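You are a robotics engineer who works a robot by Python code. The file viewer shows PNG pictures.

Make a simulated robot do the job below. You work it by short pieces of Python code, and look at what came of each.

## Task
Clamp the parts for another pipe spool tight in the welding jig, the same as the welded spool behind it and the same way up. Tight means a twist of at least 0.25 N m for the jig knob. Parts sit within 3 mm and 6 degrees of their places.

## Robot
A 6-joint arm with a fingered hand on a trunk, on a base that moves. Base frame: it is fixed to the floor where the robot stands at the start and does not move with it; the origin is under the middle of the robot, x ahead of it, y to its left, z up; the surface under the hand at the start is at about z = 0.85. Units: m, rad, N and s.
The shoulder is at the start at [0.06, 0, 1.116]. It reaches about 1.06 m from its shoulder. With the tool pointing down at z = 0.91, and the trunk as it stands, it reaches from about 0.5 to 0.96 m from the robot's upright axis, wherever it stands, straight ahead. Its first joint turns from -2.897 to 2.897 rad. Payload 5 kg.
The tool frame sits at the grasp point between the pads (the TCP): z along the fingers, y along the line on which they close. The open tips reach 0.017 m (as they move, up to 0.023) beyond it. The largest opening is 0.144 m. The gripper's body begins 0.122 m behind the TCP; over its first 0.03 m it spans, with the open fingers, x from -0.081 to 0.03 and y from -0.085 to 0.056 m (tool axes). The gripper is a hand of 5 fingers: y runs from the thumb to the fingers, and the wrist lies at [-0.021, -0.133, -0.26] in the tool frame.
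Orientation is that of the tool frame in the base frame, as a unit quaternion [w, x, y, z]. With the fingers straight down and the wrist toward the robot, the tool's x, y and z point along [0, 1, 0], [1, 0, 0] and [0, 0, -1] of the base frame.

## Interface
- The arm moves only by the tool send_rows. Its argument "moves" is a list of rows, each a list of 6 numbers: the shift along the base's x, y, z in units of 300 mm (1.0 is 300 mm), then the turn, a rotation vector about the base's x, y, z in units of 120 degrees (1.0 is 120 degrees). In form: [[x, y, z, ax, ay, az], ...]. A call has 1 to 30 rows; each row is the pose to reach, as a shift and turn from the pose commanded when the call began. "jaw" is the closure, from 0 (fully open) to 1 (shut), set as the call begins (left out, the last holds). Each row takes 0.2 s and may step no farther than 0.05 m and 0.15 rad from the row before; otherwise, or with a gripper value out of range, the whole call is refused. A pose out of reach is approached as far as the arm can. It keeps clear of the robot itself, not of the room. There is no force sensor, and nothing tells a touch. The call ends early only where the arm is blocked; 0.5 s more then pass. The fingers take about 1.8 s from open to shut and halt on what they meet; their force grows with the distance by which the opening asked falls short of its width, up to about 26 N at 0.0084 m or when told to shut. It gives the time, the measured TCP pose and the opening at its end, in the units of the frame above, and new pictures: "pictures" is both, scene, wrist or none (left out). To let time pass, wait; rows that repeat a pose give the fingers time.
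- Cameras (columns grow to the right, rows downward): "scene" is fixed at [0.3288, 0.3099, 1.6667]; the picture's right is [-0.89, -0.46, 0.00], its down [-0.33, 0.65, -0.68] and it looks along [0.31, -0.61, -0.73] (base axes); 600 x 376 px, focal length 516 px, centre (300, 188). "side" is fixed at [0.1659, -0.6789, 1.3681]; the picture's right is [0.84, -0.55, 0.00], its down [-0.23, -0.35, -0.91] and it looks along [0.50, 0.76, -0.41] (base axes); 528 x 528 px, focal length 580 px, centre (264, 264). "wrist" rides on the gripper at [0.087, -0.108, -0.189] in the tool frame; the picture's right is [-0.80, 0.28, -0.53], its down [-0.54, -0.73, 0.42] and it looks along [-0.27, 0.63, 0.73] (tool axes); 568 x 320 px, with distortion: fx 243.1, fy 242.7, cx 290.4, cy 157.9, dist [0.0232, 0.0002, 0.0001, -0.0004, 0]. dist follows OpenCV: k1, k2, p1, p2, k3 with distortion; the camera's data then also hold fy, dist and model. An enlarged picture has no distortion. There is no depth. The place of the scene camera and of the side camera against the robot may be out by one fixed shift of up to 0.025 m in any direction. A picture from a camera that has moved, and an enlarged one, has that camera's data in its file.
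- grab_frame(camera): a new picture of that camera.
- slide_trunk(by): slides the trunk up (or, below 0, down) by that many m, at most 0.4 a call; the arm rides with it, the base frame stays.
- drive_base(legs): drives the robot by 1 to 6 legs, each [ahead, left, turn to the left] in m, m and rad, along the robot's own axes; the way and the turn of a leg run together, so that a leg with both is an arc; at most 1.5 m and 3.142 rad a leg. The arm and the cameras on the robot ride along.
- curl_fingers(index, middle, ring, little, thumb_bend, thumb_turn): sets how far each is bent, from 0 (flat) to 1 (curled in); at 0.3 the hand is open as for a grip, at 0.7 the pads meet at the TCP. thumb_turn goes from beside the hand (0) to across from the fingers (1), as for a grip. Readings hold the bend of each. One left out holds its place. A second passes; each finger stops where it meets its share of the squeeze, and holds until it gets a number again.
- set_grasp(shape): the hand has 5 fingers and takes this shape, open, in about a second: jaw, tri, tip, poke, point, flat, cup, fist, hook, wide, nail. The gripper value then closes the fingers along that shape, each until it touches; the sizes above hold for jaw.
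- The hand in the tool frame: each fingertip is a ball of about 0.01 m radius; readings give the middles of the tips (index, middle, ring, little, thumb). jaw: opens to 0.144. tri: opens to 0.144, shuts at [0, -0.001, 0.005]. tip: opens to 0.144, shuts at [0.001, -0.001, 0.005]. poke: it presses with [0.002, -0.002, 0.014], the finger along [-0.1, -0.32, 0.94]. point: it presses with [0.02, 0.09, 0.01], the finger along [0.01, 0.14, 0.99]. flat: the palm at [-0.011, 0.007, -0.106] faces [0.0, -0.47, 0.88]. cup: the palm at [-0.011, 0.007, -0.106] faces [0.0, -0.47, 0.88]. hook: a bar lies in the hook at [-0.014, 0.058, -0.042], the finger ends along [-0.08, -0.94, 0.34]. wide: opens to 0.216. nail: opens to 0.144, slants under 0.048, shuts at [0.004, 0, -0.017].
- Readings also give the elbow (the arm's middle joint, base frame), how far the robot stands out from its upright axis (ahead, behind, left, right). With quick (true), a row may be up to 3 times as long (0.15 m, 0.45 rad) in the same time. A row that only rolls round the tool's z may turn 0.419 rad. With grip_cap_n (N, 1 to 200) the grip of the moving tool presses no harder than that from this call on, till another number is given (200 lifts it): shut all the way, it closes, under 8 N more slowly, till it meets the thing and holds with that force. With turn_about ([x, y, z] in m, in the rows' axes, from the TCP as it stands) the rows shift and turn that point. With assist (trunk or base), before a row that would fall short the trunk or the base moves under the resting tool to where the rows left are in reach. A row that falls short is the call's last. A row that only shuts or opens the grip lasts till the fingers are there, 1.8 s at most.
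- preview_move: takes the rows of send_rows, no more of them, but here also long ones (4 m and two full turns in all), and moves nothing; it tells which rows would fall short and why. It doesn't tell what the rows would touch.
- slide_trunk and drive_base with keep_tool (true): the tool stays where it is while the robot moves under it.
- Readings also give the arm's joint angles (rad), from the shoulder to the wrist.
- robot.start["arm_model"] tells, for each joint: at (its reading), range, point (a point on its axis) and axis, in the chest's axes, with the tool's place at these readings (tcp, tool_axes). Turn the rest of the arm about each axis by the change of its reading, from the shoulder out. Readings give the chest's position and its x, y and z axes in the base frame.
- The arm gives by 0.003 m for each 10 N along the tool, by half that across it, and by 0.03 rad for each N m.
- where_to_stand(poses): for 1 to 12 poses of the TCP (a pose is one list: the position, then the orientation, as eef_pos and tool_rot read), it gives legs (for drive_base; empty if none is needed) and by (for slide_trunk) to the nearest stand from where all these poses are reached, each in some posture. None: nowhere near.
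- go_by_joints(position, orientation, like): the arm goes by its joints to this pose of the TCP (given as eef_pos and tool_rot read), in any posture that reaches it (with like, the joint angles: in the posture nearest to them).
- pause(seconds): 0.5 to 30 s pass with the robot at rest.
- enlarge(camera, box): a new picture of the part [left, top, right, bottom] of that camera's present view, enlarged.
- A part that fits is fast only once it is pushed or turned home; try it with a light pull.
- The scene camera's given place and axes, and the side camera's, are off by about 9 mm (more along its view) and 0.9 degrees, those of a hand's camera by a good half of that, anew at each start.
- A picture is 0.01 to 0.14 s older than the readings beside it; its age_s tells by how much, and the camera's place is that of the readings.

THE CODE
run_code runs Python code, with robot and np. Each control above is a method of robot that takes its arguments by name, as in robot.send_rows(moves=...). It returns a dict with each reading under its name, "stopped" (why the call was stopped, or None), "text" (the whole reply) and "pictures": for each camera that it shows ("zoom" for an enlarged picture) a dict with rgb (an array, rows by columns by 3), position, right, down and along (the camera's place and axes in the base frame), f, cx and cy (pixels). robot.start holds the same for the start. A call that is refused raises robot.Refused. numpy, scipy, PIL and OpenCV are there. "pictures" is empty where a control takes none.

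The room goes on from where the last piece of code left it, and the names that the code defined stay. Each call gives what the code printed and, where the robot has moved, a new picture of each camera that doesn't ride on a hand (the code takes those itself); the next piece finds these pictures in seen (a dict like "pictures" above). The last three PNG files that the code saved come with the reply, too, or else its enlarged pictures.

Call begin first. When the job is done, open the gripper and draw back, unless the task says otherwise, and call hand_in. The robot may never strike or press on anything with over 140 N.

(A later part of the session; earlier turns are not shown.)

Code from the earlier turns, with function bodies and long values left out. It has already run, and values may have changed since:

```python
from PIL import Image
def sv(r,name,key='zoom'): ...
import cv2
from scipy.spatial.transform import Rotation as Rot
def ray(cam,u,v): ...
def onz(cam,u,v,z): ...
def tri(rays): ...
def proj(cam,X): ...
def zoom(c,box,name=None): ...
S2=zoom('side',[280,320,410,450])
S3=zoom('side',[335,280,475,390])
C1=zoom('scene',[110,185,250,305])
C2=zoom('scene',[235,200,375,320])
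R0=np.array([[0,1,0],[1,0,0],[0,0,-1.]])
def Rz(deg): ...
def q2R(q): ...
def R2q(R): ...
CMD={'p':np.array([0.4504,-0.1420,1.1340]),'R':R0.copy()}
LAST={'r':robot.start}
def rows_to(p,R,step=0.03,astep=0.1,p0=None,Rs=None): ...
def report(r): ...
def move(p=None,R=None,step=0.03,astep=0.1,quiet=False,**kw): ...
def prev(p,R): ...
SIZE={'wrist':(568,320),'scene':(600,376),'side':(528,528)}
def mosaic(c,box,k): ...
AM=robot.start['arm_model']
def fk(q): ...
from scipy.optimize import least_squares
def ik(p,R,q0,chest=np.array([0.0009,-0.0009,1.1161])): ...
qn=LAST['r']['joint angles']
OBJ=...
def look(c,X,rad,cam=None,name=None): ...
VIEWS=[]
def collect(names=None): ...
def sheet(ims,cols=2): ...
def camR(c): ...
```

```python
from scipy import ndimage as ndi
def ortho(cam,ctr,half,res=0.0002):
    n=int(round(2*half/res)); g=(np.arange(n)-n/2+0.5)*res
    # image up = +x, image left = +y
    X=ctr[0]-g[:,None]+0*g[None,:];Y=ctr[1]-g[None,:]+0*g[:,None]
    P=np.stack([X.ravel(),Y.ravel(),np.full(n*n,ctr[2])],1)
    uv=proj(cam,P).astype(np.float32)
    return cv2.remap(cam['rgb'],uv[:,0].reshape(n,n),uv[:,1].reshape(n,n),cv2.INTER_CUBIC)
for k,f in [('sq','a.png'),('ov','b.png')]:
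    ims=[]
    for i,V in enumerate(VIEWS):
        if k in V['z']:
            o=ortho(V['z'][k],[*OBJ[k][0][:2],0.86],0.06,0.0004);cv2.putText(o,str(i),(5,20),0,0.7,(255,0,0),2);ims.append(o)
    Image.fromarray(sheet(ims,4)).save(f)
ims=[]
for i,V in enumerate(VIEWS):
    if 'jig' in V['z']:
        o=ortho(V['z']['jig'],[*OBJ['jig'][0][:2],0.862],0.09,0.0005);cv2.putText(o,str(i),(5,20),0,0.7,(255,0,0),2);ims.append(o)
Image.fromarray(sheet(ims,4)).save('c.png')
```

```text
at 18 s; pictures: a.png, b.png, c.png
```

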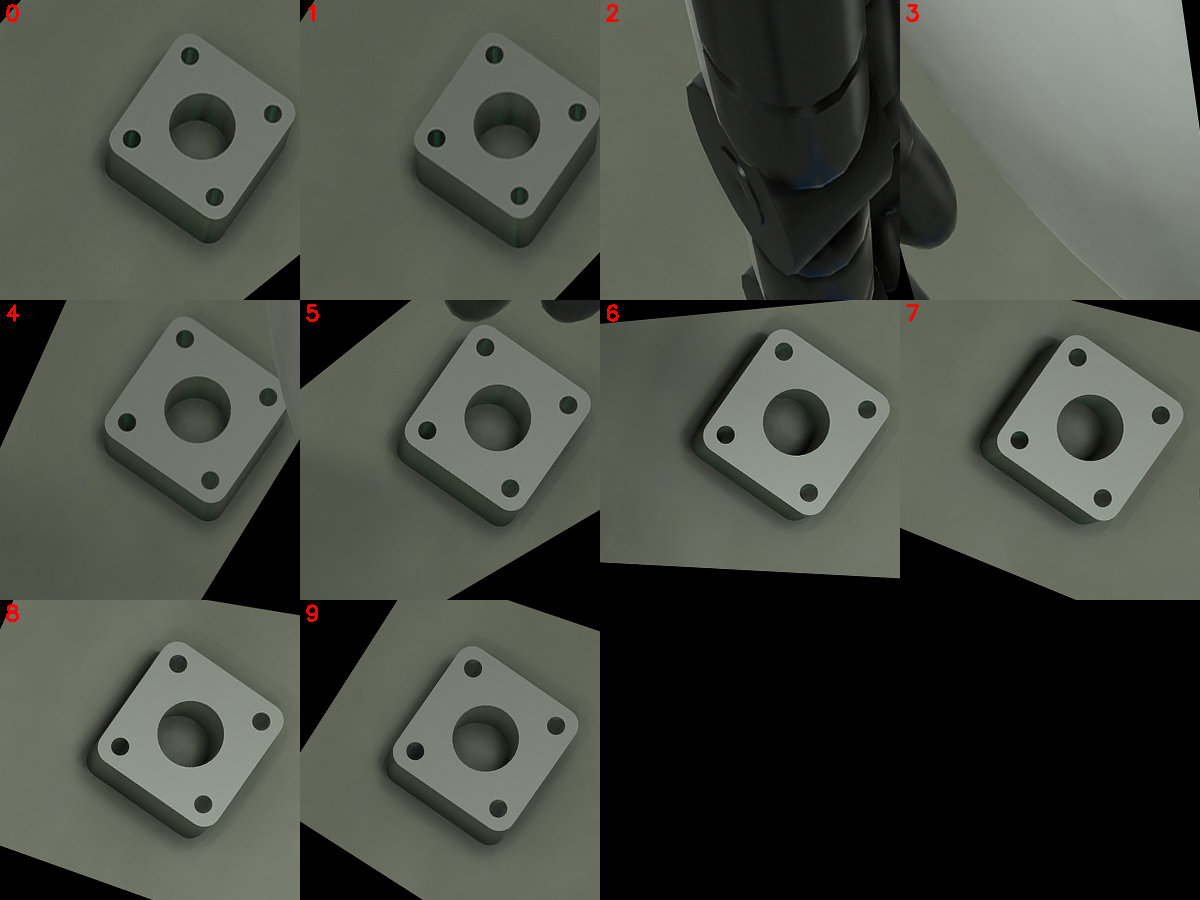

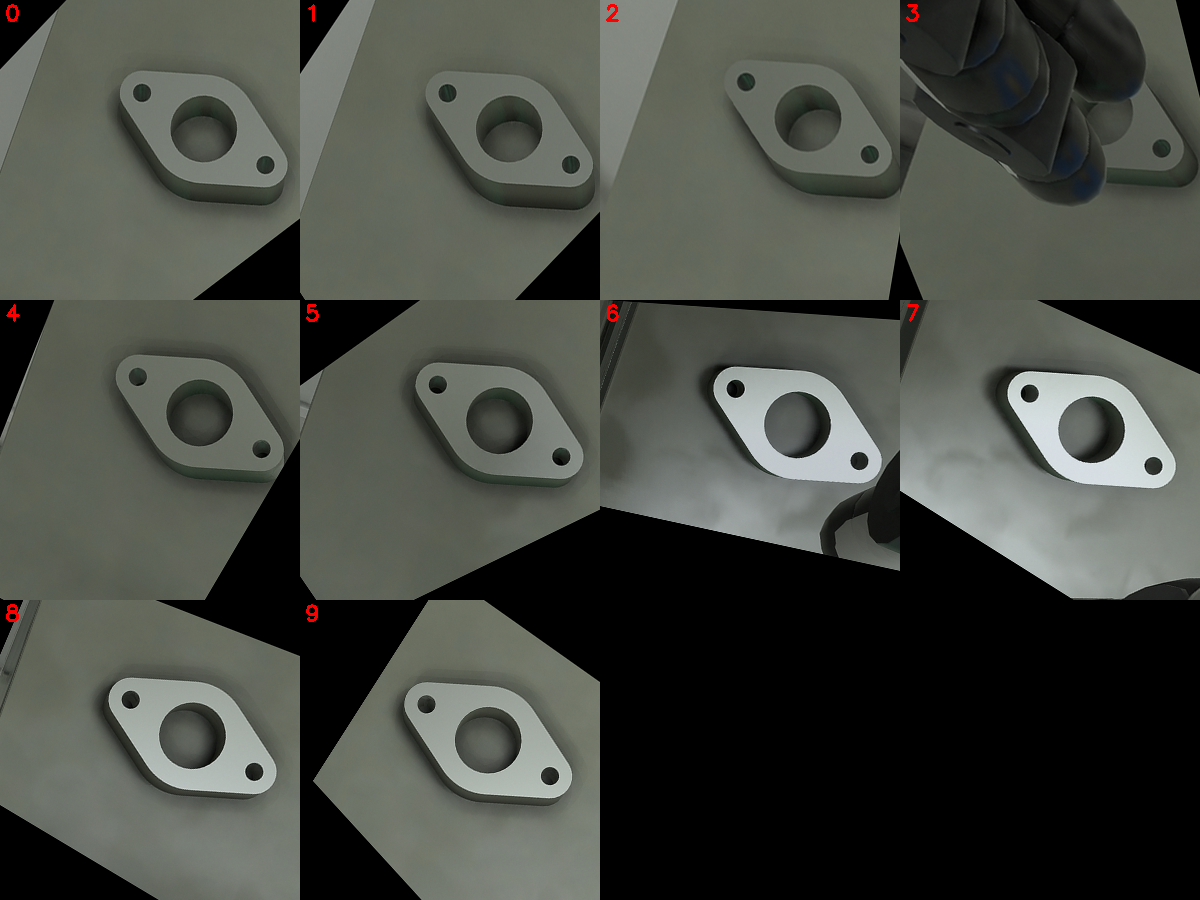

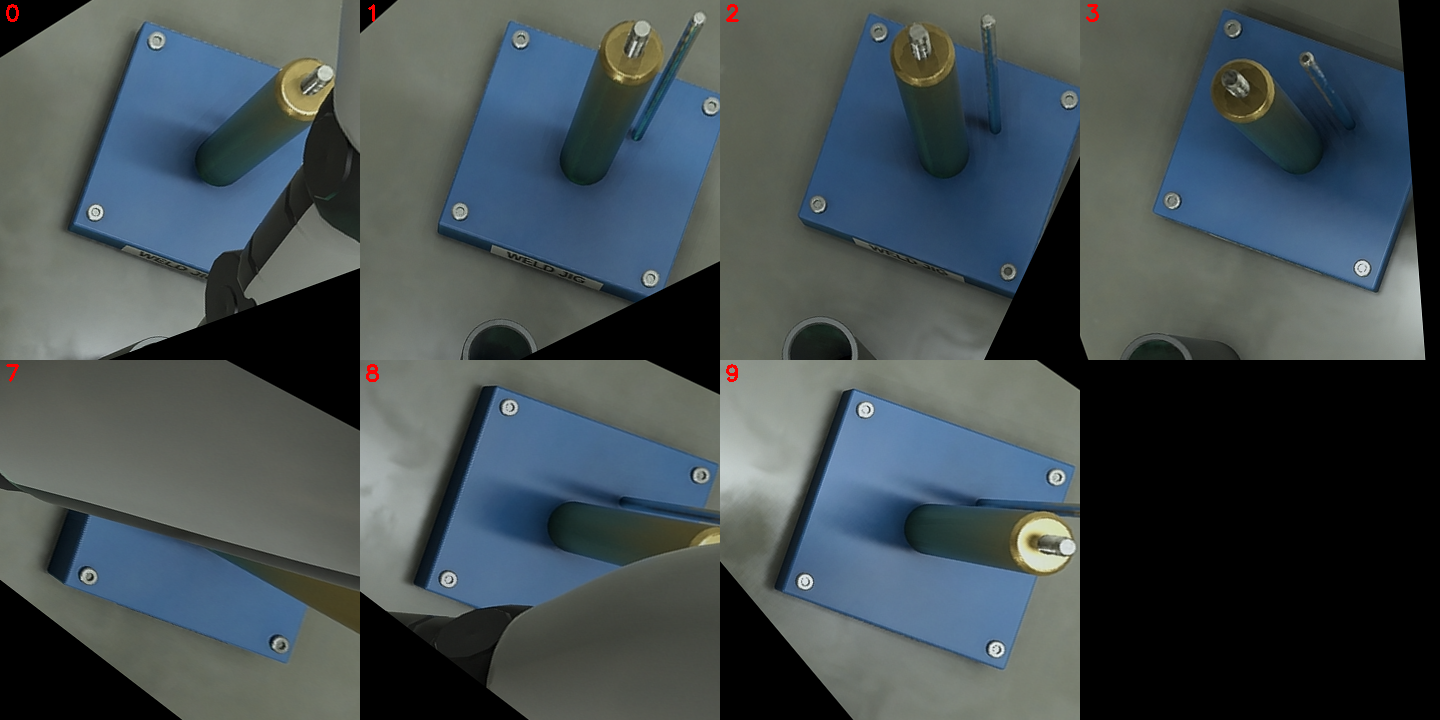

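```python
def gray(cam):
    if '_g' not in cam: cam['_g']=ndi.gaussian_filter(cam['rgb'].astype(float),(0.7,0.7,0))
    return cam['_g']
def samp(cam,P):
    uv=proj(cam,P.reshape(-1,3));g=gray(cam)
    return np.stack([ndi.map_coordinates(g[...,c],[uv[:,1],uv[:,0]],order=1,mode='nearest') for c in range(3)],-1).reshape(P.shape[:-1]+(3,))
def fitcircle(cam,c,r,search=0.0012,Rm=np.eye(3),arc=(0,360),fixr=False,iters=3,sign=0):
    c=np.array(c,float);th=np.radians(np.linspace(arc[0],arc[1],72,endpoint=False))
    n=np.stack([np.cos(th),np.sin(th),0*th],1)@Rm.T
    for it in range(iters):
        s=np.linspace(-search,search,41)
        P=c+n[:,None,:]*(r+s)[None,:,None]
        I=samp(cam,P);G=np.gradient(I,axis=1)
        G=np.linalg.norm(G,axis=2) if sign==0 else np.maximum(sign*G.sum(2),0)
        k=G.argmax(1);w=G.max(1);d=s[k]
        w=np.minimum(w,np.median(w))/max(np.median(w),1e-6)
        A=np.stack([np.cos(th),np.sin(th)]+([] if fixr else [np.ones_like(th)]),1)
        ww=w.copy()
        for _ in range(8):
            x=np.linalg.lstsq(A*ww[:,None],d*ww,rcond=None)[0];e=d-A@x
            ww=w/np.sqrt(1+(e/0.00015)**2)
        c=c+Rm@np.array([x[0],x[1],0]); r=r if fixr else r+x[2]
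        search=max(search*0.6,0.0005)
    return c,r,np.median(np.abs(e))
def px2w(ctr,half,res,u,v,z):
    n=int(round(2*half/res));return np.array([ctr[0]-((v%n)-n/2+0.5)*res,ctr[1]-((u%n)-n/2+0.5)*res,z])
sqc={0:(202,126),1:(507,125),4:(197,410),5:(497,418),6:(796,422),7:(1090,427),8:(190,734),9:(485,738)}
ovc={0:(203,128),1:(509,128),2:(808,118),4:(199,413),5:(499,420),6:(797,425),7:(1091,429),8:(192,735),9:(488,740)}
sqo={'sq0':(0,0),'sq1':(-70.5,12.5),'sq2':(-12.5,-70.5),'sq3':(70.5,-12.5),'sq4':(12.5,70.5)}
ovo={'ov0':(0,0),'ov1':(-61.7,-36),'ov2':(61.7,36)}
OBS=[] # (viewkey, cam, name, uv)
for key,cs,offs in [('sq',sqc,sqo),('ov',ovc,ovo)]:
    for i,(u,v) in cs.items():
        cam=VIEWS[i]['z'][key];out=[]
        for nm,(du,dv) in offs.items():
            X=px2w(OBJ[key][0],0.06,0.0004,u+du,v+dv,0.86)
            c,r,e=fitcircle(cam,X,0.0133 if nm[-1]=='0' else 0.0035,sign=1)
            OBS.append((i,cam,nm,proj(cam,c)[0]));out.append((round(r*2000,2),round(e*1000,2)))
        print(key,i,out)
def fitscrew(cam,X):
    for it in range(3):
        o=ortho(cam,X,0.0075,0.0001).astype(float)
        b=(o[...,2]-o[...,0])/(o.sum(2)+1);n=len(b);yy,xx=np.mgrid[:n,:n];rr=np.hypot(yy-n/2+.5,xx-n/2+.5)
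        bg=np.median(b[(rr>58)&(rr<66)]);m=ndi.binary_fill_holes((b<bg*0.5)&(rr<62))
        l,k=ndi.label(m);m=l==(np.argmax(np.bincount(l.ravel())[1:])+1)
        cy,cx=ndi.center_of_mass(m);X=px2w(X,0.0075,0.0001,cx,cy,X[2])
    return X,np.sqrt(m.sum()/np.pi)*0.2
scr={0:{'A':(95,212),'C':(156,40)},1:{'A':(460,211),'C':(520,39),'D':(711,106),'B':(650,278)},2:{'A':(818,204),'C':(879,32),'D':(1069,99),'B':(1008,271)},3:{'A':(1172,200),'C':(1232,28),'B':(1362,267)},7:{'A':None},8:{'A':(448,579),'C':(509,407),'D':(700,475)},9:{'A':(805,581),'C':(865,410),'D':(1056,477),'B':(996,649)}}
for i,d in scr.items():
    for nm,uv in d.items():
        if uv is None: continue
        cam=VIEWS[i]['z']['jig'];X,dia=fitscrew(cam,px2w(OBJ['jig'][0],0.09,0.0005,*uv,0.862))
        OBS.append((i,cam,'scr'+nm,proj(cam,X)[0]));print(i,nm,round(dia,1),end='; ')
print()
fx={'side':[(S3,'sq0',399,205),(S3,'sq1',344,183),(S3,'sq2',432,184),(S3,'sq3',457,228),(S3,'sq4',366,227),(S3,'ov0',98,197),(S3,'ov1',83,167),(S3,'ov2',111,229),(S2,'scrA',82,241),(S2,'scrB',179,425),(S2,'scrC',322,204),(S2,'scrD',445,380)],
'scene':[(C1,'sq0',189,132),(C1,'sq1',166,167),(C1,'sq2',149,121),(C1,'sq3',212,99),(C1,'sq4',230,143),(C1,'ov0',249,298),(C1,'ov1',202,323),(C1,'ov2',296,277),(C2,'scrA',235,268),(C2,'scrB',361,170),(C2,'scrC',134,172)]}
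for k,l in fx.items():
    for cam,nm,u,v in l:
        X=onz(cam,u,v,0.869)
        if nm[:3]=='scr': c,r=fitscrew(cam,X);e=0
        else: c,r,e=fitcircle(cam,X,0.0135 if nm[-1]=='0' else 0.0035,sign=1);r*=2000
        OBS.append((k,cam,nm,proj(cam,c)[0]));print(k,nm,np.round(proj(cam,c)[0]-[u,v],1),round(r,2),round(e*1000,2))
```

```text
sq 0 [(np.float64(26.72), np.float64(0.14)), (np.float64(7.14), np.float64(0.12)), (np.float64(7.12), np.float64(0.13)), (np.float64(7.1), np.float64(0.12)), (np.float64(7.18), np.float64(0.12))]
sq 1 [(np.float64(26.59), np.float64(0.15)), (np.float64(7.12), np.float64(0.12)), (np.float64(7.17), np.float64(0.15)), (np.float64(7.13), np.float64(0.14)), (np.float64(7.07), np.float64(0.1))]
sq 4 [(np.float64(26.74), np.float64(0.06)), (np.float64(7.22), np.float64(0.07)), (np.float64(7.23), np.float64(0.07)), (np.float64(7.22), np.float64(0.06)), (np.float64(7.26), np.float64(0.05))]
sq 5 [(np.float64(26.61), np.float64(0.07)), (np.float64(7.19), np.float64(0.05)), (np.float64(7.24), np.float64(0.08)), (np.float64(7.24), np.float64(0.07)), (np.float64(7.2), np.float64(0.08))]
sq 6 [(np.float64(26.69), np.float64(0.05)), (np.float64(7.22), np.float64(0.06)), (np.float64(7.25), np.float64(0.05)), (np.float64(7.22), np.float64(0.07)), (np.float64(7.2), np.float64(0.07))]
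sq 7 [(np.float64(26.67), np.float64(0.09)), (np.float64(7.22), np.float64(0.05)), (np.float64(7.14), np.float64(0.08)), (np.float64(7.16), np.float64(0.09)), (np.float64(7.19), np.float64(0.08))]
sq 8 [(np.float64(26.65), np.float64(0.05)), (np.float64(7.18), np.float64(0.05)), (np.float64(7.22), np.float64(0.06)), (np.float64(7.23), np.float64(0.09)), (np.float64(7.19), np.float64(0.05))]
sq 9 [(np.float64(26.57), np.float64(0.05)), (np.float64(7.19), np.float64(0.05)), (np.float64(7.19), np.float64(0.05)), (np.float64(7.21), np.float64(0.07)), (np.float64(7.22), np.float64(0.05))]
ov 0 [(np.float64(26.65), np.float64(0.08)), (np.float64(7.19), np.float64(0.08)), (np.float64(7.23), np.float64(0.07))]
ov 1 [(np.float64(26.6), np.float64(0.09)), (np.float64(7.18), np.float64(0.07)), (np.float64(7.17), np.float64(0.1))]
ov 2 [(np.float64(26.67), np.float64(0.09)), (np.float64(7.17), np.float64(0.12)), (np.float64(7.16), np.float64(0.08))]
ov 4 [(np.float64(26.65), np.float64(0.05)), (np.float64(7.2), np.float64(0.05)), (np.float64(7.23), np.float64(0.05))]
ov 5 [(np.float64(26.59), np.float64(0.05)), (np.float64(7.21), np.float64(0.07)), (np.float64(7.17), np.float64(0.04))]
ov 6 [(np.float64(26.62), np.float64(0.04)), (np.float64(7.18), np.float64(0.04)), (np.float64(7.09), np.float64(0.07))]
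ov 7 [(np.float64(26.6), np.float64(0.05)), (np.float64(7.19), np.float64(0.03)), (np.float64(7.15), np.float64(0.07))]
ov 8 [(np.float64(26.6), np.float64(0.05)), (np.float64(7.21), np.float64(0.04)), (np.float64(7.23), np.float64(0.05))]
ov 9 [(np.float64(26.56), np.float64(0.03)), (np.float64(7.21), np.float64(0.03)), (np.float64(7.16), np.float64(0.07))]
0 A 8.5; 0 C 8.8; 1 A 8.8; 1 C 8.9; 1 D 8.8; 1 B 8.7; 2 A 8.7; 2 C 8.9; 2 D 8.9; 2 B 8.7; 3 A 8.6; 3 C 9.0; 3 B 8.2; 8 A 8.5; 8 C 8.6; 8 D 8.7; 9 A 8.5; 9 C 8.5; 9 D 8.7; 9 B 8.4; 
side sq0 [0.1 0. ] 26.68 0.15
side sq1 [-0.1 -0.4] 6.8 0.15
side sq2 [-0.1 -0.3] 6.88 0.14
side sq3 [-0.6  0.4] 6.94 0.16
side sq4 [-0.7  0.1] 6.91 0.19
side ov0 [-1.5  0.2] 26.62 0.16
side ov1 [ 0.5 -0.3] 6.82 0.17
side ov2 [-0.7  0.1] 6.98 0.15
side scrA [-0.3 -0.9] 9.09 0
side scrB [-0.5 -0.4] 8.97 0
side scrC [ 0.2 -0.1] 9.13 0
side scrD [-0.6 -0.8] 9.13 0
scene sq0 [0.2 0.2] 26.48 0.17
scene sq1 [-0.1  0. ] 6.58 0.13
scene sq2 [-0.5  0.6] 6.84 0.16
scene sq3 [-0.6 -0.1] 6.78 0.13
scene sq4 [ 0.1 -0. ] 6.72 0.14
scene ov0 [0.4 1.6] 26.48 0.13
scene ov1 [-0.2 -0.4] 6.86 0.14
scene ov2 [-0.1  0.3] 6.86 0.13
scene scrA [0.2 0.2] 9.21 0
scene scrB [ 0.5 -0.6] 9.3 0
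scene scrC [-0.4  0.1] 9.41 0
at 18 s; pictures: none, as the robot has not moved
```

```python
def fkbase(rd):
    pf,Rf=fk(rd['joint angles']);Rch=np.array(rd['chest axes']).T
    return Rch@pf+rd['chest position'],Rch@Rf
def rv(R): return Rot.from_matrix(R).as_rotvec()
def ex(v): return Rot.from_rotvec(v).as_matrix()
# nominal mount
mp=np.mean([q2R(V['read']['tool_rot']).T@(V['cam']['position']-np.array(V['read']['eef_pos'])) for V in VIEWS],0)
mR=Rot.from_matrix([q2R(V['read']['tool_rot']).T@camR(V['cam']) for V in VIEWS]).mean().as_matrix()
fo=np.mean([np.array(V['read']['eef_pos'])-fkbase(V['read'])[0] for V in VIEWS],0);print('mount',mp,'fk offset',fo)
names=sorted(set(o[2] for o in OBS))
P0={n:tri([ray(o[1],*o[3]) for o in OBS if o[2]==n and isinstance(o[0],int)])[0] for n in names}
FIX0={'side':(np.array(S2['position']),Rot.from_matrix(camR(S2)).as_matrix()),'scene':(np.array(C2['position']),Rot.from_matrix(camR(C2)).as_matrix())}
def withpose(cam,p,R):
    c=dict(cam);c['position']=p;c['right'],c['down'],c['along']=R[:,0],R[:,1],R[:,2];return c
def unpack(x):
    n=len(names);P={nm:P0[nm]+x[3*i:3*i+3] for i,nm in enumerate(names)};k=3*n
    he=(mp+x[k:k+3],mR@ex(x[k+3:k+6]));k+=6
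    F={}
    for c in ['side','scene']:
        F[c]=(FIX0[c][0]+x[k:k+3],ex(x[k+3:k+6])@FIX0[c][1]);k+=6
    T=[]
    for V in VIEWS:
        T.append((V['cmd'][0]+x[k:k+3],ex(x[k+3:k+6])@V['cmd'][1]));k+=6
    return P,he,F,T
def resid(x,parts=False):
    P,he,F,T=unpack(x);r=[]
    for k,cam,nm,uv in OBS:
        p,R=F[k] if isinstance(k,str) else (T[k][0]+T[k][1]@he[0],T[k][1]@he[1])
        D=(P[nm]-p)@R[:,2]
        r+=list((proj(withpose(cam,p,R),P[nm])[0]-uv)*D/cam['f']/(0.00025 if nm[:3]=='scr' else 0.0001))
    r2=[]
    for V,(p,R) in zip(VIEWS,T):
        pf,Rf=V['fk']
        r2+=list((p-pf-fo)/0.0006)+list(rv(R@Rf.T)/0.001)
        r2+=list((p-V['read']['eef_pos'])/0.0006)+list(rv(R@q2R(V['read']['tool_rot']).T)/0.002)
        r2+=list((p+R@mp-V['cam']['position'])/0.0006)+list(rv(R@mR@camR(V['cam']).T)/0.002)
    r3=list((he[0]-mp)/0.004)+list(rv(he[1]@mR.T)/0.008)
    for c in F: r3+=list((F[c][0]-FIX0[c][0])/0.015)+list(rv(F[c][1]@FIX0[c][1].T)/0.012)
    zs=[P[n][2] for n in names if n[:3]!='scr'];r3+=list((np.array(zs)-np.mean(zs))/0.0001)
    zs=[P[n][2] for n in names if n[:3]=='scr'];r3+=list((np.array(zs)-np.mean(zs))/0.0001)
    if parts: return np.array(r),np.array(r2),np.array(r3)
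    return np.r_[r,r2,r3]
for V in VIEWS: V['fk']=fkbase(V['read'])
N=3*len(names)+18+6*len(VIEWS)
sol=least_squares(resid,np.zeros(N),x_scale=0.001,loss='soft_l1',f_scale=2,max_nfev=40)
PT,HE,FX,TV=unpack(sol.x)
a,b,c=resid(sol.x,True);print('rms',a.std(),b.reshape(-1,6,3).std((0,2)),c.std())
cov=np.linalg.inv(sol.jac.T@sol.jac);sg=np.sqrt(np.diag(cov))
for i,n in enumerate(names): print(n,PT[n],np.round(sg[3*i:3*i+3]*1000,2))
print('HE',(HE[0]-mp)*1000,np.degrees(rv(mR.T@HE[1])),sg[36:42]*1000)
for c in FX: print(c,(FX[c][0]-FIX0[c][0])*1000,np.degrees(rv(FX[c][1]@FIX0[c][1].T)))
for V,(p,R) in zip(VIEWS,TV): print(np.round((p-V['cmd'][0])*1000,1),np.round(np.degrees(rv(R@V['cmd'][1].T)),2),np.round((p-V['fk'][0]-fo)*1000,1),np.round(np.degrees(rv(R@V['fk'][1].T)),2))
```

```text
mount [ 0.0874 -0.1088 -0.1896] fk offset [ 0.0005  0.001  -0.0004]
rms 0.20604485925917218 [0.6317 0.5417 0.6895 0.5931 0.8165 0.4245] 0.460689515276283
ov0 [ 0.7981 -0.0513  0.8556] [0.25 0.26 3.84]
ov1 [ 0.8127 -0.0262  0.8556] [0.27 0.28 3.84]
ov2 [ 0.7836 -0.0764  0.8556] [0.24 0.25 3.84]
scrA [ 0.5976 -0.1424  0.8588] [0.27 0.27 3.84]
scrB [ 0.5636 -0.2389  0.8588] [0.3  0.31 3.84]
scrC [ 0.6845 -0.173   0.8588] [0.24 0.23 3.84]
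scrD [ 0.6506 -0.2694  0.8588] [0.29 0.3  3.84]
sq0 [ 0.9098 -0.1335  0.8556] [0.31 0.3  3.84]
sq1 [ 0.9046 -0.1049  0.8556] [0.31 0.3  3.84]
sq2 [ 0.9383 -0.1283  0.8556] [0.34 0.33 3.84]
sq3 [ 0.9149 -0.162   0.8556] [0.32 0.31 3.84]
sq4 [ 0.8812 -0.1386  0.8556] [0.29 0.28 3.84]
HE [ 5.0975 -0.2825 -1.2428] [ 0.0787 -0.2697 -0.0316] [0.3621 0.4289 3.8143 0.92   0.7429 1.0057]
side [ -0.6295 -14.0749  -9.8906] [-0.0879 -0.1933 -0.5108]
scene [  8.0012 -15.4799  -8.5153] [-0.0912 -0.0317  0.4699]
[0.6 1.1 0.1] [ 0.    0.05 -0.03] [-0.4  0.5 -0. ] [-0.    0.04 -0.02]
[ 1.1 -0.3 -1.8] [ 0.32 -0.11  0.03] [-0.5  0.5 -0.3] [-0.03  0.01  0.09]
[ 0.6  0.8 -1.4] [-0.02 -0.07 -0.16] [ 0.2  0.  -0.1] [-0.02 -0.03  0.01]
[ 0.2  0.6 -0.1] [-0.05 -0.02  0.06] [0.2 0.4 0.2] [-0.04 -0.03 -0.02]
[-1.4  1.   0.2] [-0.12  0.06 -0.17] [ 0.1  0.1 -0.3] [-0.02  0.02 -0.05]
[-0.4  0.2  0.3] [-0.2  -0.06  0.23] [ 0.   0.  -0.1] [0.01 0.05 0.04]
[ 0.6  0.3 -1.6] [ 0.03  0.17 -0.01] [ 0.4 -0.1 -0.2] [ 0.02  0.02 -0.01]
[ 0.5 -0.2 -0.9] [-0.19 -0.43 -0.34] [ 0.  -0.7  0.4] [ 0.02  0.   -0.03]
[ 1.2 -0.4 -1.2] [ 0.35 -0.15  0.01] [-0.2 -1.3  0.2] [-0.03 -0.    0.05]
[-0.7 -0.5  1.5] [-0.04  0.09 -0.21] [-0.4  0.4  0.3] [-0.01 -0.03  0.02]
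at 18 s; pictures: none, as the robot has not moved
```

```python
def Rx(d): return Rot.from_euler('x',d,degrees=True).as_matrix()
def Ry(d): return Rot.from_euler('y',d,degrees=True).as_matrix()
def viewpose(T,R,z,uv=(240,160)):
    d=R@HE[1]@np.array([(uv[0]-290)/243,(uv[1]-158)/243,1]);off=R@HE[0]
    D=(T[2]-off[2]-z)/d[2];return np.array(T)-D*d-off
OBJ={'jig':([0.624,-0.206,0.88],0.085),'ov':([0.798,-0.051,0.852],0.05),'sq':([0.91,-0.1335,0.852],0.05),'knob':([0.812,-0.215,0.86],0.04),'pipe':([0.511,-0.157,0.88],0.045)}
cand=[]
for R,T in [(Ry(22)@R0,[0.80,-0.06,0.856]),(Rx(-22)@R0,[0.85,-0.09,0.856]),(Rx(22)@R0,[0.85,-0.09,0.856]),(Ry(-15)@Rz(20)@R0,[0.85,-0.09,0.856])]:
    p=viewpose(T,R,1.04);q,e=ik(p,R,VIEWS[5]['read']['joint angles']);print(p,np.round(q,2),e,'wrist',p+R@[-0.021,-0.133,-0.26]);cand.append((p,R))
```

```text
[ 0.7474 -0.111   1.04  ] [ 0.2   0.72  0.    1.01 -0.33  1.37 -0.6 ] 6.175366252326319e-15 wrist [ 0.7215 -0.132   1.3309]
[ 0.7135 -0.0669  1.04  ] [-0.02  0.29  0.    1.76 -0.84  0.6   0.25] 2.4009753512281202e-15 wrist [0.5805 0.011  1.2889]
[ 0.6892 -0.2108  1.04  ] [ 0.58  0.5   0.    1.5   0.54  1.06 -1.19] 3.703739651853669e-12 wrist [ 0.5562 -0.3277  1.2732]
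[ 0.6501 -0.187   1.04  ] [ 0.55  0.22  0.    1.93  0.99  0.77 -2.  ] 4.724881326288761e-11 wrist [ 0.469  -0.2522  1.2607]
at 18 s; pictures: none, as the robot has not moved
```

```python
move([0.64,-0.10,1.08],Rz(-40)@R0)
for i in [1,0,2,3]:
    p,R=cand[i]; move(p,R); V=collect(); V['fk']=fkbase(V['read'])
def calcam(cam,rd):
    pf,Rf=fkbase(rd);pf=pf+fo
    return withpose(cam,pf+Rf@HE[0],Rf@HE[1])
ims=[]
for i in range(10,14):
    V=VIEWS[i]
    for k in ['sq','ov','jig']:
        if k in V['z']:
            o=ortho(calcam(V['z'][k],V['read']),[*OBJ[k][0][:2],0.8556],0.06 if k!='jig' else 0.09,0.0004 if k!='jig' else 0.0006)
        else: o=np.zeros((300,300,3),np.uint8)
        cv2.putText(o,str(i),(5,20),0,0.7,(255,0,0),2);ims.append(o)
Image.fromarray(sheet(ims,3)).save('a.png')
```

```text
t 20.0 pos [ 0.64   -0.1001  1.0795] err mm [ 0.  -0.1 -0.5] rot err deg [ 0.06  0.15 -0.05] w 0.1438 stopped None
t 22.3 pos [ 0.7124 -0.0666  1.0376] err mm [-1.1  0.3 -2.4] rot err deg [-0.1   0.08 -0.02] w 0.1438 stopped None
t 23.9 pos [ 0.7465 -0.1098  1.0396] err mm [-0.9  1.2 -0.4] rot err deg [-0.19  0.33 -0.13] w 0.1438 stopped None
t 26.1 pos [ 0.6902 -0.2128  1.0403] err mm [ 1.  -2.   0.3] rot err deg [0.19 0.14 0.11] w 0.1438 stopped None
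t 28.1 pos [ 0.6493 -0.1872  1.0387] err mm [-0.8 -0.2 -1.3] rot err deg [-0.11 -0.21 -0.12] w 0.1438 stopped None
at 28 s; pictures: scene, side, a.png
```

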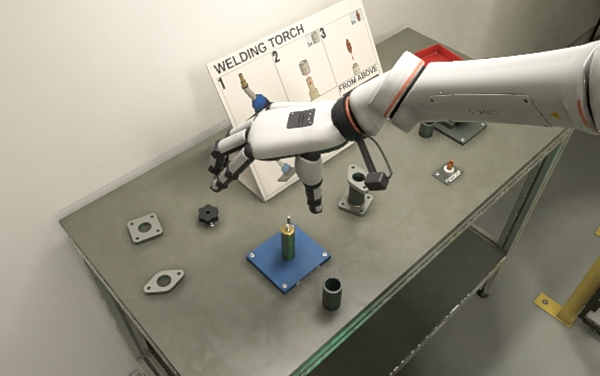

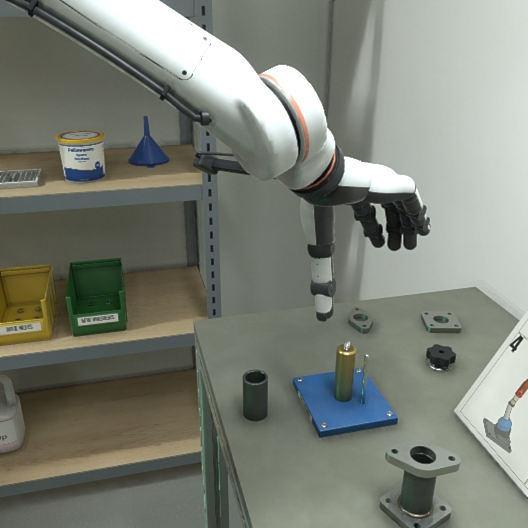

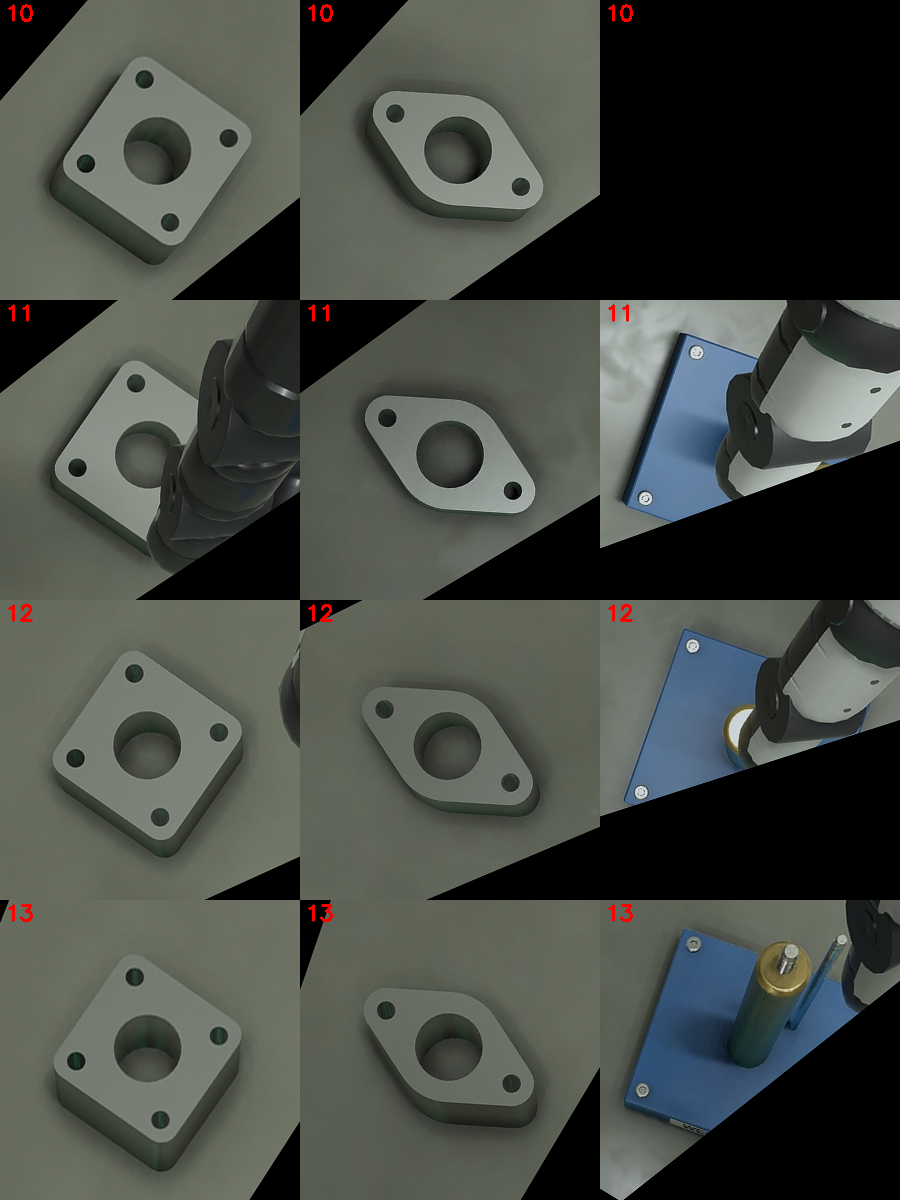

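```python
for key,cs,offs in [('sq',{10:(157,150),11:(148,455),12:(147,745),13:(147,1048)},sqo),('ov',{10:(458,150),11:(450,454),12:(447,745),13:(449,1047)},ovo)]:
    for i,(u,v) in cs.items():
        cam=calcam(VIEWS[i]['z'][key],VIEWS[i]['read']);out=[]
        for nm,(du,dv) in offs.items():
            if i==11 and nm in('sq0','sq3','sq4'): continue
            X=px2w(OBJ[key][0],0.06,0.0004,u+du*1.015,v+dv*1.015,0.8556)
            c,r,e=fitcircle(cam,X,0.0135 if nm[-1]=='0' else 0.0036,sign=1)
            OBS.append((i,cam,nm,proj(cam,c)[0]));out.append((float(round(r*2000,2)),float(round(e*1000,2))))
        print(key,i,out)
for i,d in {11:{'C':(696,352),'A':(645,498)},12:{'C':(692,646),'A':(641,792)},13:{'C':(694,944),'A':(642,1090)}}.items():
    for nm,uv in d.items():
        cam=calcam(VIEWS[i]['z']['jig'],VIEWS[i]['read']);X,dia=fitscrew(cam,px2w(OBJ['jig'][0],0.09,0.0006,*uv,0.8556))
        OBS.append((i,cam,'scr'+nm,proj(cam,X)[0]));print(i,nm,round(dia,1),end='; ')
N=3*len(names)+18+6*len(VIEWS)
sol=least_squares(resid,np.r_[sol.x,np.zeros(N-len(sol.x))],x_scale=0.001,loss='soft_l1',f_scale=2,max_nfev=40)
PT,HE,FX,TV=unpack(sol.x)
a,b,c=resid(sol.x,True);print('rms',a.std(),b.reshape(-1,6,3).std((0,2)),c.std())
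cov=np.linalg.inv(sol.jac.T@sol.jac);sg=np.sqrt(np.diag(cov))
for i,n in enumerate(names): print(n,PT[n],np.round(sg[3*i:3*i+3]*1000,2))
print('HE',(HE[0]-mp)*1000,np.degrees(rv(mR.T@HE[1])),sg[36:42]*1000)
for c in FX: print(c,(FX[c][0]-FIX0[c][0])*1000,np.degrees(rv(FX[c][1]@FIX0[c][1].T)))
for V,(p,R) in zip(VIEWS,TV): print(np.round((p-V['cmd'][0])*1000,1),np.round(np.degrees(rv(R@V['cmd'][1].T)),2),np.round((p-V['fk'][0]-fo)*1000,1),np.round(np.degrees(rv(R@V['fk'][1].T)),2))
def fixcam(c,cam): return withpose(cam,*FX[c])
def flook(c,X,rad,name=None):
    base=fixcam(c,robot.start['pictures'][c]); z=look(c,X,rad,base,name); return fixcam(c,z)
JC=np.mean([PT['scr'+k] for k in 'ABCD'],0);print('JC',JC)
REF={}
for c in ['side','scene']:
    REF[c]=flook(c,[JC[0]+0.005,JC[1]-0.01,0.90],0.06); REF[c+'top']=flook(c,[JC[0]+0.005,JC[1]-0.01,0.94],0.03)
Image.fromarray(sheet([REF[k]['rgb'] for k in ['side','sidetop','scene','scenetop']])).save('a.png')
```

```text
sq 10 [(27.02, 0.1), (7.31, 0.08), (7.25, 0.09), (7.24, 0.08), (7.3, 0.05)]
sq 11 [(7.29, 0.05), (7.28, 0.06)]
sq 12 [(27.09, 0.1), (7.31, 0.06), (7.35, 0.08), (7.34, 0.07), (7.35, 0.07)]
sq 13 [(26.94, 0.1), (7.25, 0.13), (7.26, 0.12), (7.15, 0.13), (7.26, 0.09)]
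ov 10 [(26.99, 0.05), (7.31, 0.06), (7.32, 0.07)]
ov 11 [(27.01, 0.05), (7.31, 0.03), (7.29, 0.05)]
ov 12 [(27.09, 0.05), (7.34, 0.03), (7.34, 0.05)]
ov 13 [(27.0, 0.08), (7.27, 0.08), (7.33, 0.08)]
11 C 8.4; 11 A 8.5; 12 C 8.5; 12 A 8.4; 13 C 9.2; 13 A 8.9; rms 0.22629912095620466 [0.7239 0.6205 0.8046 0.6397 0.87   0.4861] 0.5057510659303489
ov0 [ 0.7981 -0.0515  0.8602] [0.23 0.24 0.65]
ov1 [ 0.8127 -0.0264  0.8602] [0.25 0.25 0.65]
ov2 [ 0.7835 -0.0765  0.8602] [0.22 0.22 0.65]
scrA [ 0.5976 -0.1424  0.8634] [0.26 0.26 0.65]
scrB [ 0.5636 -0.2388  0.8634] [0.3  0.3  0.66]
scrC [ 0.6845 -0.173   0.8634] [0.22 0.22 0.65]
scrD [ 0.6506 -0.2694  0.8634] [0.28 0.29 0.66]
sq0 [ 0.9097 -0.1336  0.8602] [0.29 0.26 0.66]
sq1 [ 0.9046 -0.105   0.8602] [0.29 0.26 0.66]
sq2 [ 0.9383 -0.1285  0.8602] [0.32 0.28 0.66]
sq3 [ 0.9148 -0.1622  0.8601] [0.3  0.27 0.65]
sq4 [ 0.8811 -0.1387  0.8602] [0.27 0.25 0.65]
HE [ 5.0222 -0.0981 -5.8086] [ 0.0626 -0.2725 -0.0208] [0.334  0.389  0.7612 0.8257 0.6547 0.892 ]
side [ -0.6654 -13.6775  -5.2758] [-0.0994 -0.1874 -0.5326]
scene [  8.0643 -15.6467  -4.4248] [-0.0929 -0.0449  0.4582]
[0.5 1.1 0. ] [-0.    0.05 -0.03] [-0.5  0.5 -0.1] [-0.01  0.04 -0.02]
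[ 1.  -0.2 -1.9] [ 0.32 -0.11  0.03] [-0.5  0.5 -0.4] [-0.04  0.01  0.08]
[ 0.5  0.8 -1.4] [-0.02 -0.07 -0.17] [ 0.2  0.  -0.1] [-0.02 -0.03  0.01]
[ 0.1  0.6 -0.1] [-0.05 -0.02  0.06] [0.2 0.4 0.2] [-0.04 -0.03 -0.02]
[-1.5  0.9  0.1] [-0.13  0.06 -0.17] [ 0.  -0.  -0.3] [-0.03  0.02 -0.05]
[-0.5  0.2  0.3] [-0.21 -0.05  0.23] [-0.1 -0.  -0.1] [0.01 0.05 0.04]
[ 0.5  0.3 -1.6] [ 0.03  0.18 -0.02] [ 0.4 -0.2 -0.2] [ 0.02  0.02 -0.01]
[ 0.5 -0.3 -0.9] [-0.19 -0.43 -0.34] [ 0.1 -0.7  0.3] [ 0.02  0.   -0.02]
[ 1.2 -0.4 -1.3] [ 0.35 -0.15  0.01] [-0.2 -1.3  0.2] [-0.03 -0.01  0.05]
[-0.6 -0.4  1.4] [-0.04  0.09 -0.2 ] [-0.4  0.4  0.2] [-0.01 -0.03  0.02]
[-0.2  0.  -1.4] [-0.09  0.06 -0.1 ] [ 0.4  1.  -0.2] [-0.03 -0.02  0.01]
[-0.   1.1 -0.9] [-0.16  0.17  0.03] [ 0.  -0.2  0.2] [-0.02  0.01 -0.07]
[ 1.1 -1.3  0.2] [0.15 0.18 0.06] [-0.6  0.6 -1. ] [0.08 0.07 0.02]
[ 0.   0.3 -0.6] [ 0.   -0.11 -0.12] [-0.2 -0.6  0.4] [-0.08 -0.03 -0.01]
JC [ 0.6241 -0.2059  0.8634]
at 28 s; pictures: a.png
```

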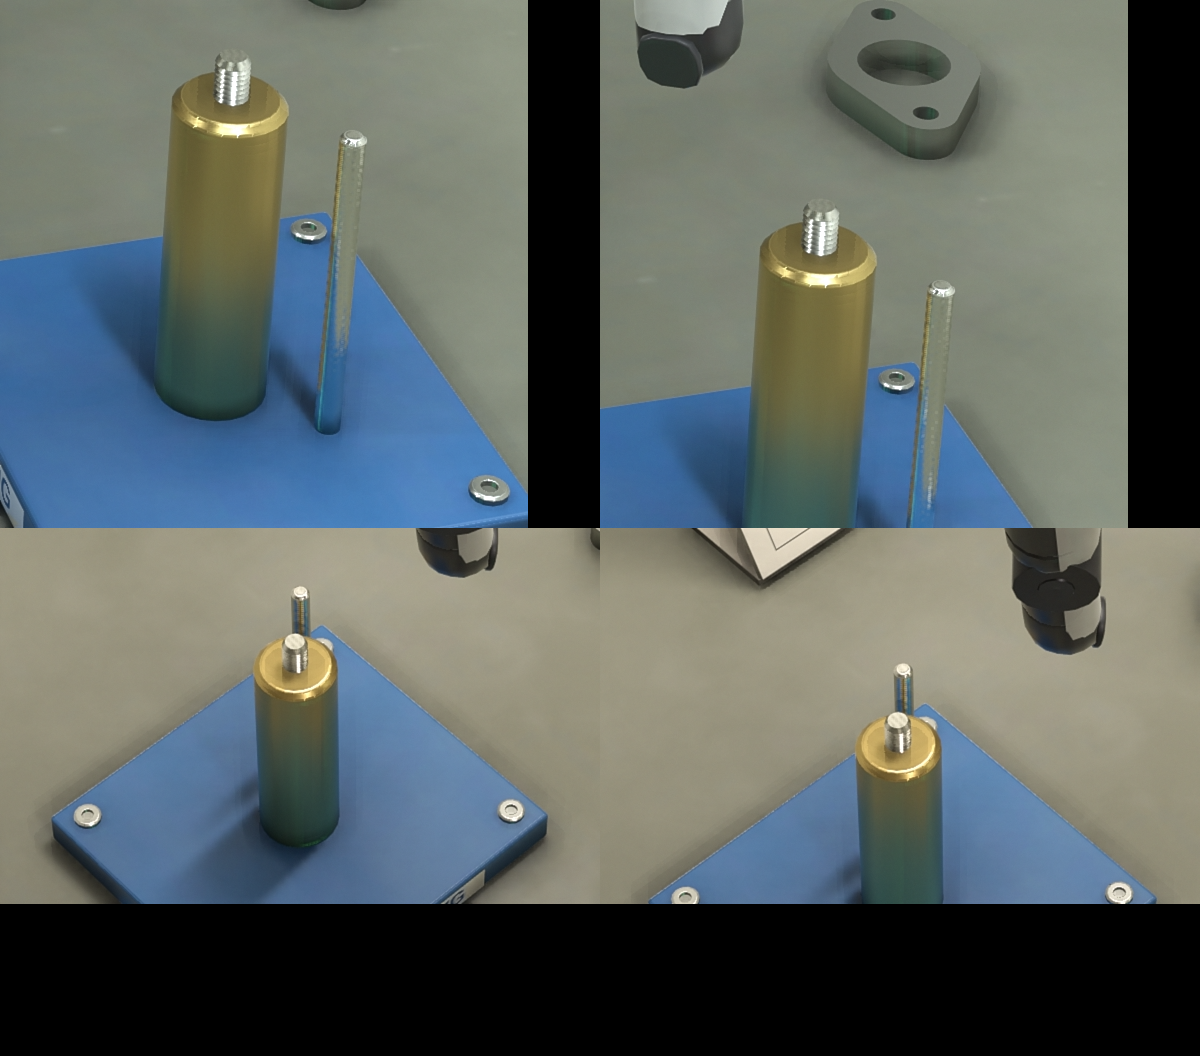

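```python
def vcam(i,k):
    p,R=TV[i];return withpose(VIEWS[i]['z'][k],p+R@HE[0],R@HE[1])
def circ(c,r,Rm=np.eye(3),n=72):
    th=np.linspace(0,2*np.pi,n+1);return np.array(c)+r*np.stack([np.cos(th),np.sin(th),0*th],1)@Rm.T
def draw(cam,curves,k=2,col=(255,0,0),dots=True):
    im=cv2.resize(cam['rgb'],None,fx=k,fy=k,interpolation=cv2.INTER_CUBIC).copy()
    for cu in curves:
        uv=(proj(cam,cu)+0.5)*k-0.5
        if dots:
            for u,v in uv:
                if abs(u)<1e4 and abs(v)<1e4: cv2.circle(im,(int(round(u)),int(round(v))),1,col,-1)
        else: cv2.polylines(im,[np.round(uv*16).astype(np.int32)],False,col,1,cv2.LINE_AA,4)
    return im
st,e=tri([ray(REF['side'],233,57),ray(REF['scene'],294,640-528)]);print('stud top',st,e)
pn,e=tri([ray(REF['side'],353,135),ray(REF['scene'],300.5,592-528)]);print('pin top',pn,e,np.linalg.norm((pn-JC)[:2]),np.degrees(np.arctan2(*(pn-JC)[1::-1])))
print('jig yaw',np.degrees(np.arctan2(*(PT['scrC']+PT['scrD']-PT['scrA']-PT['scrB'])[1::-1])))
print('sq yaw',np.degrees(np.arctan2(*(PT['sq2']-PT['sq4'])[1::-1])),np.linalg.norm(PT['sq2']-PT['sq4'])/2,'ov yaw',np.degrees(np.arctan2(*(PT['ov1']-PT['ov2'])[1::-1])),np.linalg.norm(PT['ov1']-PT['ov2'])/2)
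kn,e=tri([ray(fixcam('side',S3),402,327),ray(fixcam('scene',C1),387.5,86)]);print('knob',kn,e)
PS=flook('side',[0.511,-0.157,0.88],0.045);PC=flook('scene',[0.511,-0.157,0.88],0.045)
cur=[circ([*JC[:2],0.862],0.013,n=36),circ([*JC[:2],0.937],0.013,n=36),circ([*JC[:2],0.939],0.011,n=36),circ([*JC[:2],0.950],0.003,n=12),circ([*pn[:2],0.862],0.003,n=12),circ([*pn[:2],pn[2]-0.001],0.003,n=12)]
Image.fromarray(draw(REF['side'],cur)).save('a.png')
Image.fromarray(sheet([draw(REF['scene'],cur),draw(vcam(2,'jig'),cur),draw(vcam(9,'jig'),cur)],1)).save('b.png')
Image.fromarray(sheet([PS['rgb'],PC['rgb'],VIEWS[2]['z']['pipe']['rgb'],VIEWS[3]['z']['pipe']['rgb']])).save('c.png')
```

```text
stud top [ 0.624  -0.2061  0.9514] [np.float64(0.00014415470099778693), np.float64(0.00014415470099799217)]
pin top [ 0.6364 -0.232   0.9404] [np.float64(0.0003249900268873342), np.float64(0.00032499002688768364)] 0.02889537823888416 -64.77190375707077
jig yaw -19.38301005240504
sq yaw 10.16528514042943 0.029025799428214864 ov yaw 59.83561350876645 0.02902012050528101
knob [ 0.813  -0.216   0.8729] [np.float64(0.0003535582308016002), np.float64(0.00035355823080159444)]
at 28 s; pictures: a.png, c.png
```

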